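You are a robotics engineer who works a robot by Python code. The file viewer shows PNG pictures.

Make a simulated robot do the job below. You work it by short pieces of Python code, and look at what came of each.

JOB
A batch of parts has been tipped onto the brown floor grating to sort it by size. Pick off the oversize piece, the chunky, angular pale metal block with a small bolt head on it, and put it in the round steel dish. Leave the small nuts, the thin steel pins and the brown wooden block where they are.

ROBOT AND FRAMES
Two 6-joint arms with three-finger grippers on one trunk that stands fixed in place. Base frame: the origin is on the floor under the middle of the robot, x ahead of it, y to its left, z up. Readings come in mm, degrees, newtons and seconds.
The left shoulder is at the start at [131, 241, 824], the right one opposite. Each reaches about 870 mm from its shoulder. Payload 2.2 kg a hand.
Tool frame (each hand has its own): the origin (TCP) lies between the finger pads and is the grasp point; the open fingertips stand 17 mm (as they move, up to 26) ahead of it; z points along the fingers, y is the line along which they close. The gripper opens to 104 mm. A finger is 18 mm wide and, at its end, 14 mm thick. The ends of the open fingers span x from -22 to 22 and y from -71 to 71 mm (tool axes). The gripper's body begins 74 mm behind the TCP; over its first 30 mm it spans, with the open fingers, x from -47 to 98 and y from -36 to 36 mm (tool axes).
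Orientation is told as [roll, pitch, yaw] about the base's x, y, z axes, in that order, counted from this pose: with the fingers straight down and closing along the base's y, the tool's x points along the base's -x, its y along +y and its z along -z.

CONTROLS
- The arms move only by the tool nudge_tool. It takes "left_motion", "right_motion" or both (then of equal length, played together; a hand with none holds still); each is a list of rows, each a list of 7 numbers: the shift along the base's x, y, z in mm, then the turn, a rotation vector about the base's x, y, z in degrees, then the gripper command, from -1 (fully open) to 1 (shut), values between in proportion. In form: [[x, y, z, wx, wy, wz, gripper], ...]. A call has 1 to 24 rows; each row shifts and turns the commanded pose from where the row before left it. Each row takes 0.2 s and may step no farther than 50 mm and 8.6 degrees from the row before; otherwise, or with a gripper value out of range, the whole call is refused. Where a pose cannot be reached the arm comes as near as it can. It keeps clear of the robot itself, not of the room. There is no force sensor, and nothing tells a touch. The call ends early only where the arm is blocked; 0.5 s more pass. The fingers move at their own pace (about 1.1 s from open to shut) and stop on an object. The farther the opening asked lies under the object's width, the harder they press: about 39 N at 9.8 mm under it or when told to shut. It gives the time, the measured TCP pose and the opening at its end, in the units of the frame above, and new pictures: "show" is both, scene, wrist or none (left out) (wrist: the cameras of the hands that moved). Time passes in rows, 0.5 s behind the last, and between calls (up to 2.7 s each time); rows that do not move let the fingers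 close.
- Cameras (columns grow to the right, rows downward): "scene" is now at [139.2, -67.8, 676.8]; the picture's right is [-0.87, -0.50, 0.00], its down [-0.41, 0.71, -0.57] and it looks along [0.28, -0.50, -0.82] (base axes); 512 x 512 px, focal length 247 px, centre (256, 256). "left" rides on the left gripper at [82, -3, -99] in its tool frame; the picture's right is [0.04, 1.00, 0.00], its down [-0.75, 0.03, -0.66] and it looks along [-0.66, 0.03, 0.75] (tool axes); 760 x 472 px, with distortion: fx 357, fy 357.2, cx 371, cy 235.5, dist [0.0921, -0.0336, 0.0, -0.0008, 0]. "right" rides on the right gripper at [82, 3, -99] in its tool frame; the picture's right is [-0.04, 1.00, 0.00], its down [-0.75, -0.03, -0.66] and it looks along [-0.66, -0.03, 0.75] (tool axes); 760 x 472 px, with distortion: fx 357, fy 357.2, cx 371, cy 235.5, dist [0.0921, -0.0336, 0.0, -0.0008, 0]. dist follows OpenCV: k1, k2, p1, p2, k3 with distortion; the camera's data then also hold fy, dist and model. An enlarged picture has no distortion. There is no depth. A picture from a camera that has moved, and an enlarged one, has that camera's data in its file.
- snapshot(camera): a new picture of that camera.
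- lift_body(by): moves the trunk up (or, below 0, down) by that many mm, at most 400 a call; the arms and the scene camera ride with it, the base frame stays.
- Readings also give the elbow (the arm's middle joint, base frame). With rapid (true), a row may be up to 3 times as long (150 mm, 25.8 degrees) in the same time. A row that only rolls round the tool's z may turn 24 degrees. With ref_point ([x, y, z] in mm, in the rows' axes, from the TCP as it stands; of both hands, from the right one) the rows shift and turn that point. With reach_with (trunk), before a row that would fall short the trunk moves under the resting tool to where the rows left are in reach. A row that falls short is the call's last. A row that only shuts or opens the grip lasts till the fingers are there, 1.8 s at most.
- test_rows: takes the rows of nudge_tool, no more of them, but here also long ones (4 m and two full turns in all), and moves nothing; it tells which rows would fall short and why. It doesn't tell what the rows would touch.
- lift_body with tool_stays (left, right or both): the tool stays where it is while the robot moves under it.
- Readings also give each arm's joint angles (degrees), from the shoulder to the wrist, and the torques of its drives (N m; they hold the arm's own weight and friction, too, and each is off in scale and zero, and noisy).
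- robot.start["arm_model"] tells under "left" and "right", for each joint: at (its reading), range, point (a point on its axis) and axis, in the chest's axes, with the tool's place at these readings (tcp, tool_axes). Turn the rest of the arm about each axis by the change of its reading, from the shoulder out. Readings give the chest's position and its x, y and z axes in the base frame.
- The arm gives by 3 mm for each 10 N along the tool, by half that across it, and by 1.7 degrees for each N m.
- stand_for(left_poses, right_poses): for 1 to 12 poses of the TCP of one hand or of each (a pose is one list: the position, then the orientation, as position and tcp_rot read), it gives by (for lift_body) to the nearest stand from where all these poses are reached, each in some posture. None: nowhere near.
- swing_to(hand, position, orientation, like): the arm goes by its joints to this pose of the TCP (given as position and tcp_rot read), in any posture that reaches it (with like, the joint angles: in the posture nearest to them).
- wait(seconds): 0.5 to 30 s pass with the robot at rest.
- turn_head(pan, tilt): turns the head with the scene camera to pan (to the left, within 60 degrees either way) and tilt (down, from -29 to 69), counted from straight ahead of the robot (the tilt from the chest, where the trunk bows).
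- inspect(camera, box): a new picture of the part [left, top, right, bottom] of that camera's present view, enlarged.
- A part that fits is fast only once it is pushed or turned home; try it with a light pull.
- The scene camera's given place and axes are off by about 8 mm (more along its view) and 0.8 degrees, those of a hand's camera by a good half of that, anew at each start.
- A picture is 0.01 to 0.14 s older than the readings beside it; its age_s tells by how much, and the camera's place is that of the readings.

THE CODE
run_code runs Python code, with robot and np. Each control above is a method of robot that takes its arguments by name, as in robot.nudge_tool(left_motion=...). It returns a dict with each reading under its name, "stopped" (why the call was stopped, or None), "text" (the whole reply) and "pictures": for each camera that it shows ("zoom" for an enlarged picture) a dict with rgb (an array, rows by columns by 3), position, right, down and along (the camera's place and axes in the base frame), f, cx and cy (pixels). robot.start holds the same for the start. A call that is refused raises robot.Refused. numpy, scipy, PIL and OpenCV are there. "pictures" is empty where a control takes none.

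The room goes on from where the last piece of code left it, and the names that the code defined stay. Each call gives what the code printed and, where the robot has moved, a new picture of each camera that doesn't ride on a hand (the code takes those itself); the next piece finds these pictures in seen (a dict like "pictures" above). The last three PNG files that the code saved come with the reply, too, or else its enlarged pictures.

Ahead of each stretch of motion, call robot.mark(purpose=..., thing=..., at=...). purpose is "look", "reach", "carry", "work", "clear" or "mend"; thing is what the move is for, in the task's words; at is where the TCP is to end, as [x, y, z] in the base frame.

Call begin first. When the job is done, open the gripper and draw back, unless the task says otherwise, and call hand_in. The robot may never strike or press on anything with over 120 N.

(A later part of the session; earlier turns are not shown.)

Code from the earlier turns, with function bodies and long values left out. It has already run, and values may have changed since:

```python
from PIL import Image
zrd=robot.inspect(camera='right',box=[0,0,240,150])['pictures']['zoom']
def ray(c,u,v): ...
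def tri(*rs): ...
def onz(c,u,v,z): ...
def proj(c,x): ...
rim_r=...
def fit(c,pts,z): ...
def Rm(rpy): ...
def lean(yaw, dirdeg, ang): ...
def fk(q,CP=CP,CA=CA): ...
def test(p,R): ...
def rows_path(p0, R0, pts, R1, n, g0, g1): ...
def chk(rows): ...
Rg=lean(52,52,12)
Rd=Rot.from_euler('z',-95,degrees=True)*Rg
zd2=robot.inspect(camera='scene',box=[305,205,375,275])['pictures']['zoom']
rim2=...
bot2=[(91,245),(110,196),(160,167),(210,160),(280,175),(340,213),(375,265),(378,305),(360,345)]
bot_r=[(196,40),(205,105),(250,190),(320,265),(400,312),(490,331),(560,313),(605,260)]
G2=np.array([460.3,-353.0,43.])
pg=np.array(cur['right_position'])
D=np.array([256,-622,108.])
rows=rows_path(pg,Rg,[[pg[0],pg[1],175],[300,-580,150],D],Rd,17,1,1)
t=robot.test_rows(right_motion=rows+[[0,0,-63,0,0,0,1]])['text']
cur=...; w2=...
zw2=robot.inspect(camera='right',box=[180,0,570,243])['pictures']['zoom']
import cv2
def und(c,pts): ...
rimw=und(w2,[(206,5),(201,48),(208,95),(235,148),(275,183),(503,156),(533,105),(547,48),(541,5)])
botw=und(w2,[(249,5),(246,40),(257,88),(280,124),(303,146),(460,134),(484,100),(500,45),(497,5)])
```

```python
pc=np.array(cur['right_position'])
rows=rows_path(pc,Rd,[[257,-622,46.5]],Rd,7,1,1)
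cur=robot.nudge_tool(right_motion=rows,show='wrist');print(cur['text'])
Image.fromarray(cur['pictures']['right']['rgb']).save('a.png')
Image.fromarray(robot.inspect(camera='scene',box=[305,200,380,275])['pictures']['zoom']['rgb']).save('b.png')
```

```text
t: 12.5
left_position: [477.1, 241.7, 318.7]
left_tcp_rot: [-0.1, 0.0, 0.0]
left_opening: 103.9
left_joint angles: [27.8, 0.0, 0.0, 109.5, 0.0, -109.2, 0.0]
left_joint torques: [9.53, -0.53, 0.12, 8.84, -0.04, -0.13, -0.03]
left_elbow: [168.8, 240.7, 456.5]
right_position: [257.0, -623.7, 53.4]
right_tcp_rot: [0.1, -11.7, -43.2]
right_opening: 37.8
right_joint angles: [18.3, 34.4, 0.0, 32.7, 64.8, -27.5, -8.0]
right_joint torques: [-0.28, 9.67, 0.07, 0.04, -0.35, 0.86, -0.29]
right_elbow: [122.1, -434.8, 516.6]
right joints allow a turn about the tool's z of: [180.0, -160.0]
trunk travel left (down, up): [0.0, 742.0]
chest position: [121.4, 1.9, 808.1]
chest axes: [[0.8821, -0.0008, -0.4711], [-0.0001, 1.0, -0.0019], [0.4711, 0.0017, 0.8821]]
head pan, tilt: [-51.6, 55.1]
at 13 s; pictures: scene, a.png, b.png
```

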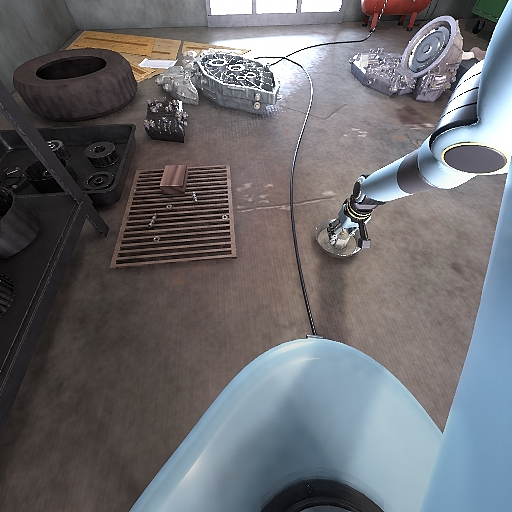

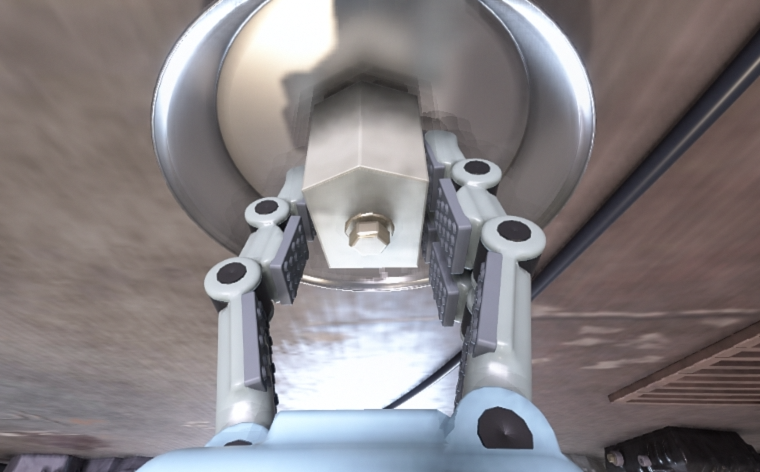

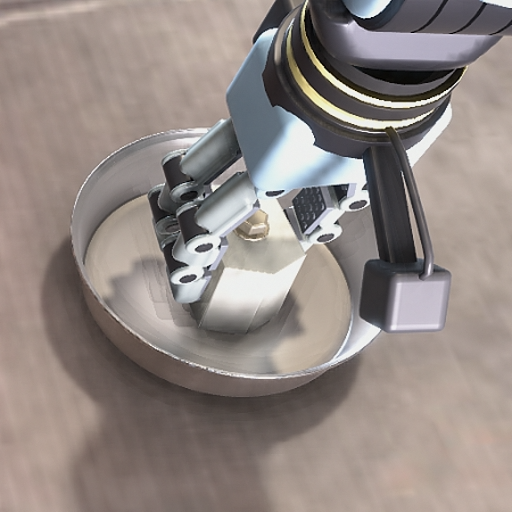

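```python
pc=np.array(cur['right_position'])
end=np.array([248,-585,215.])
robot.mark(purpose='clear',thing='oversize pale metal block in the round steel dish',at=end.tolist())
up=rows_path(pc,Rd,[[pc[0],pc[1],150],end],Rd,8,-.2,-.2)
for i,g in zip(range(4,8),(-.4,-.7,-1,-1)): up[i][6]=g
rows=[[0,0,3,0,0,0,1],[0,0,0,0,0,0,-.2]]+up
print(chk(rows))
cur=robot.nudge_tool(right_motion=rows,show='wrist');print(cur['text'])
Image.fromarray(cur['pictures']['right']['rgb']).save('a.png')
Image.fromarray(robot.inspect(camera='scene',box=[305,200,380,275])['pictures']['zoom']['rgb']).save('b.png')
Image.fromarray(robot.inspect(camera='scene',box=[100,140,250,290])['pictures']['zoom']['rgb']).save('c.png')
```

```text
(np.float64(31.30556636520994), np.float64(0.0))
t: 15.2
left_position: [477.7, 241.6, 318.9]
left_tcp_rot: [0.0, -0.1, 0.0]
left_opening: 103.9
left_joint angles: [27.8, 0.0, 0.0, 109.7, 0.0, -109.4, 0.0]
left_joint torques: [9.37, -0.17, 0.06, 8.5, 0.01, -0.1, 0.0]
left_elbow: [169.7, 238.9, 455.3]
right_position: [247.6, -581.6, 211.5]
right_tcp_rot: [0.3, -12.1, -43.3]
right_opening: 103.3
right_joint angles: [-24.7, 61.2, 0.0, 93.4, 40.6, -31.7, 61.7]
right_joint torques: [-1.05, 11.5, 0.01, 2.09, -0.11, 0.32, -0.04]
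right_elbow: [23.8, -544.8, 674.7]
right joints allow a turn about the tool's z of: [110.0, -230.0]
trunk travel left (down, up): [0.0, 742.0]
chest position: [121.9, -0.3, 808.5]
chest axes: [[0.8815, 0.0001, -0.4721], [0.0, 1.0, 0.0002], [0.4721, -0.0002, 0.8815]]
head pan, tilt: [-51.6, 55.1]
at 15 s; pictures: scene, a.png, b.png, c.png
```

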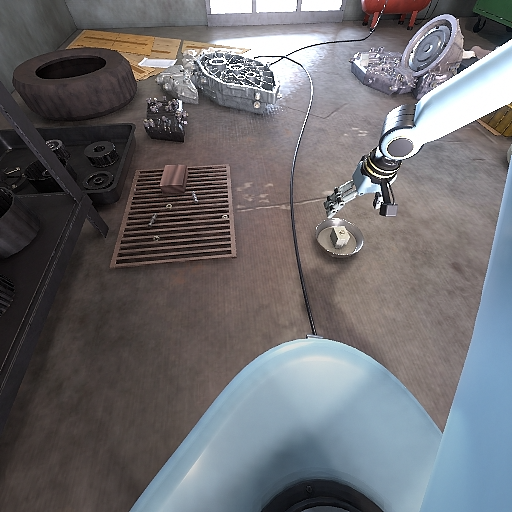

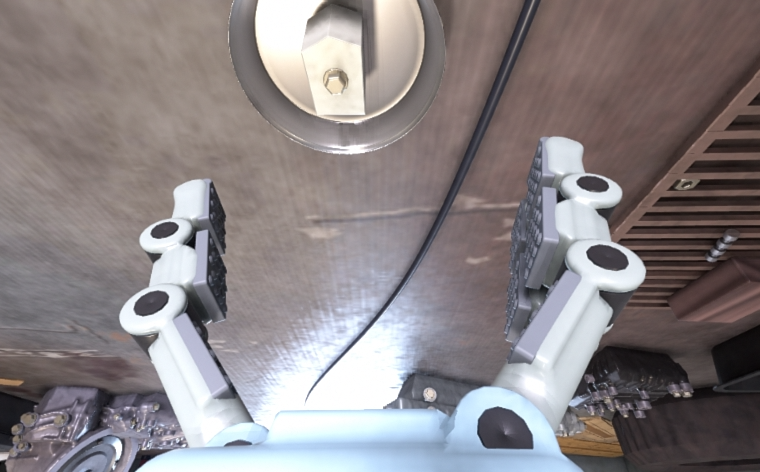

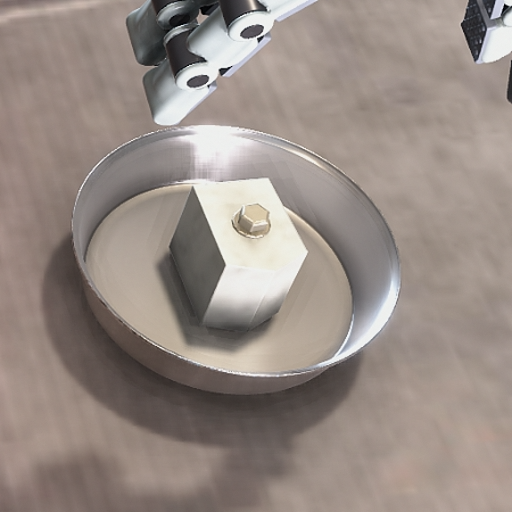

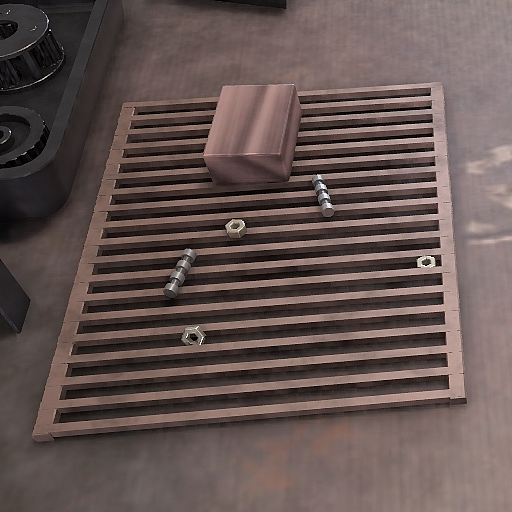

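Request:
hand_in()

```text
Handed in.
```

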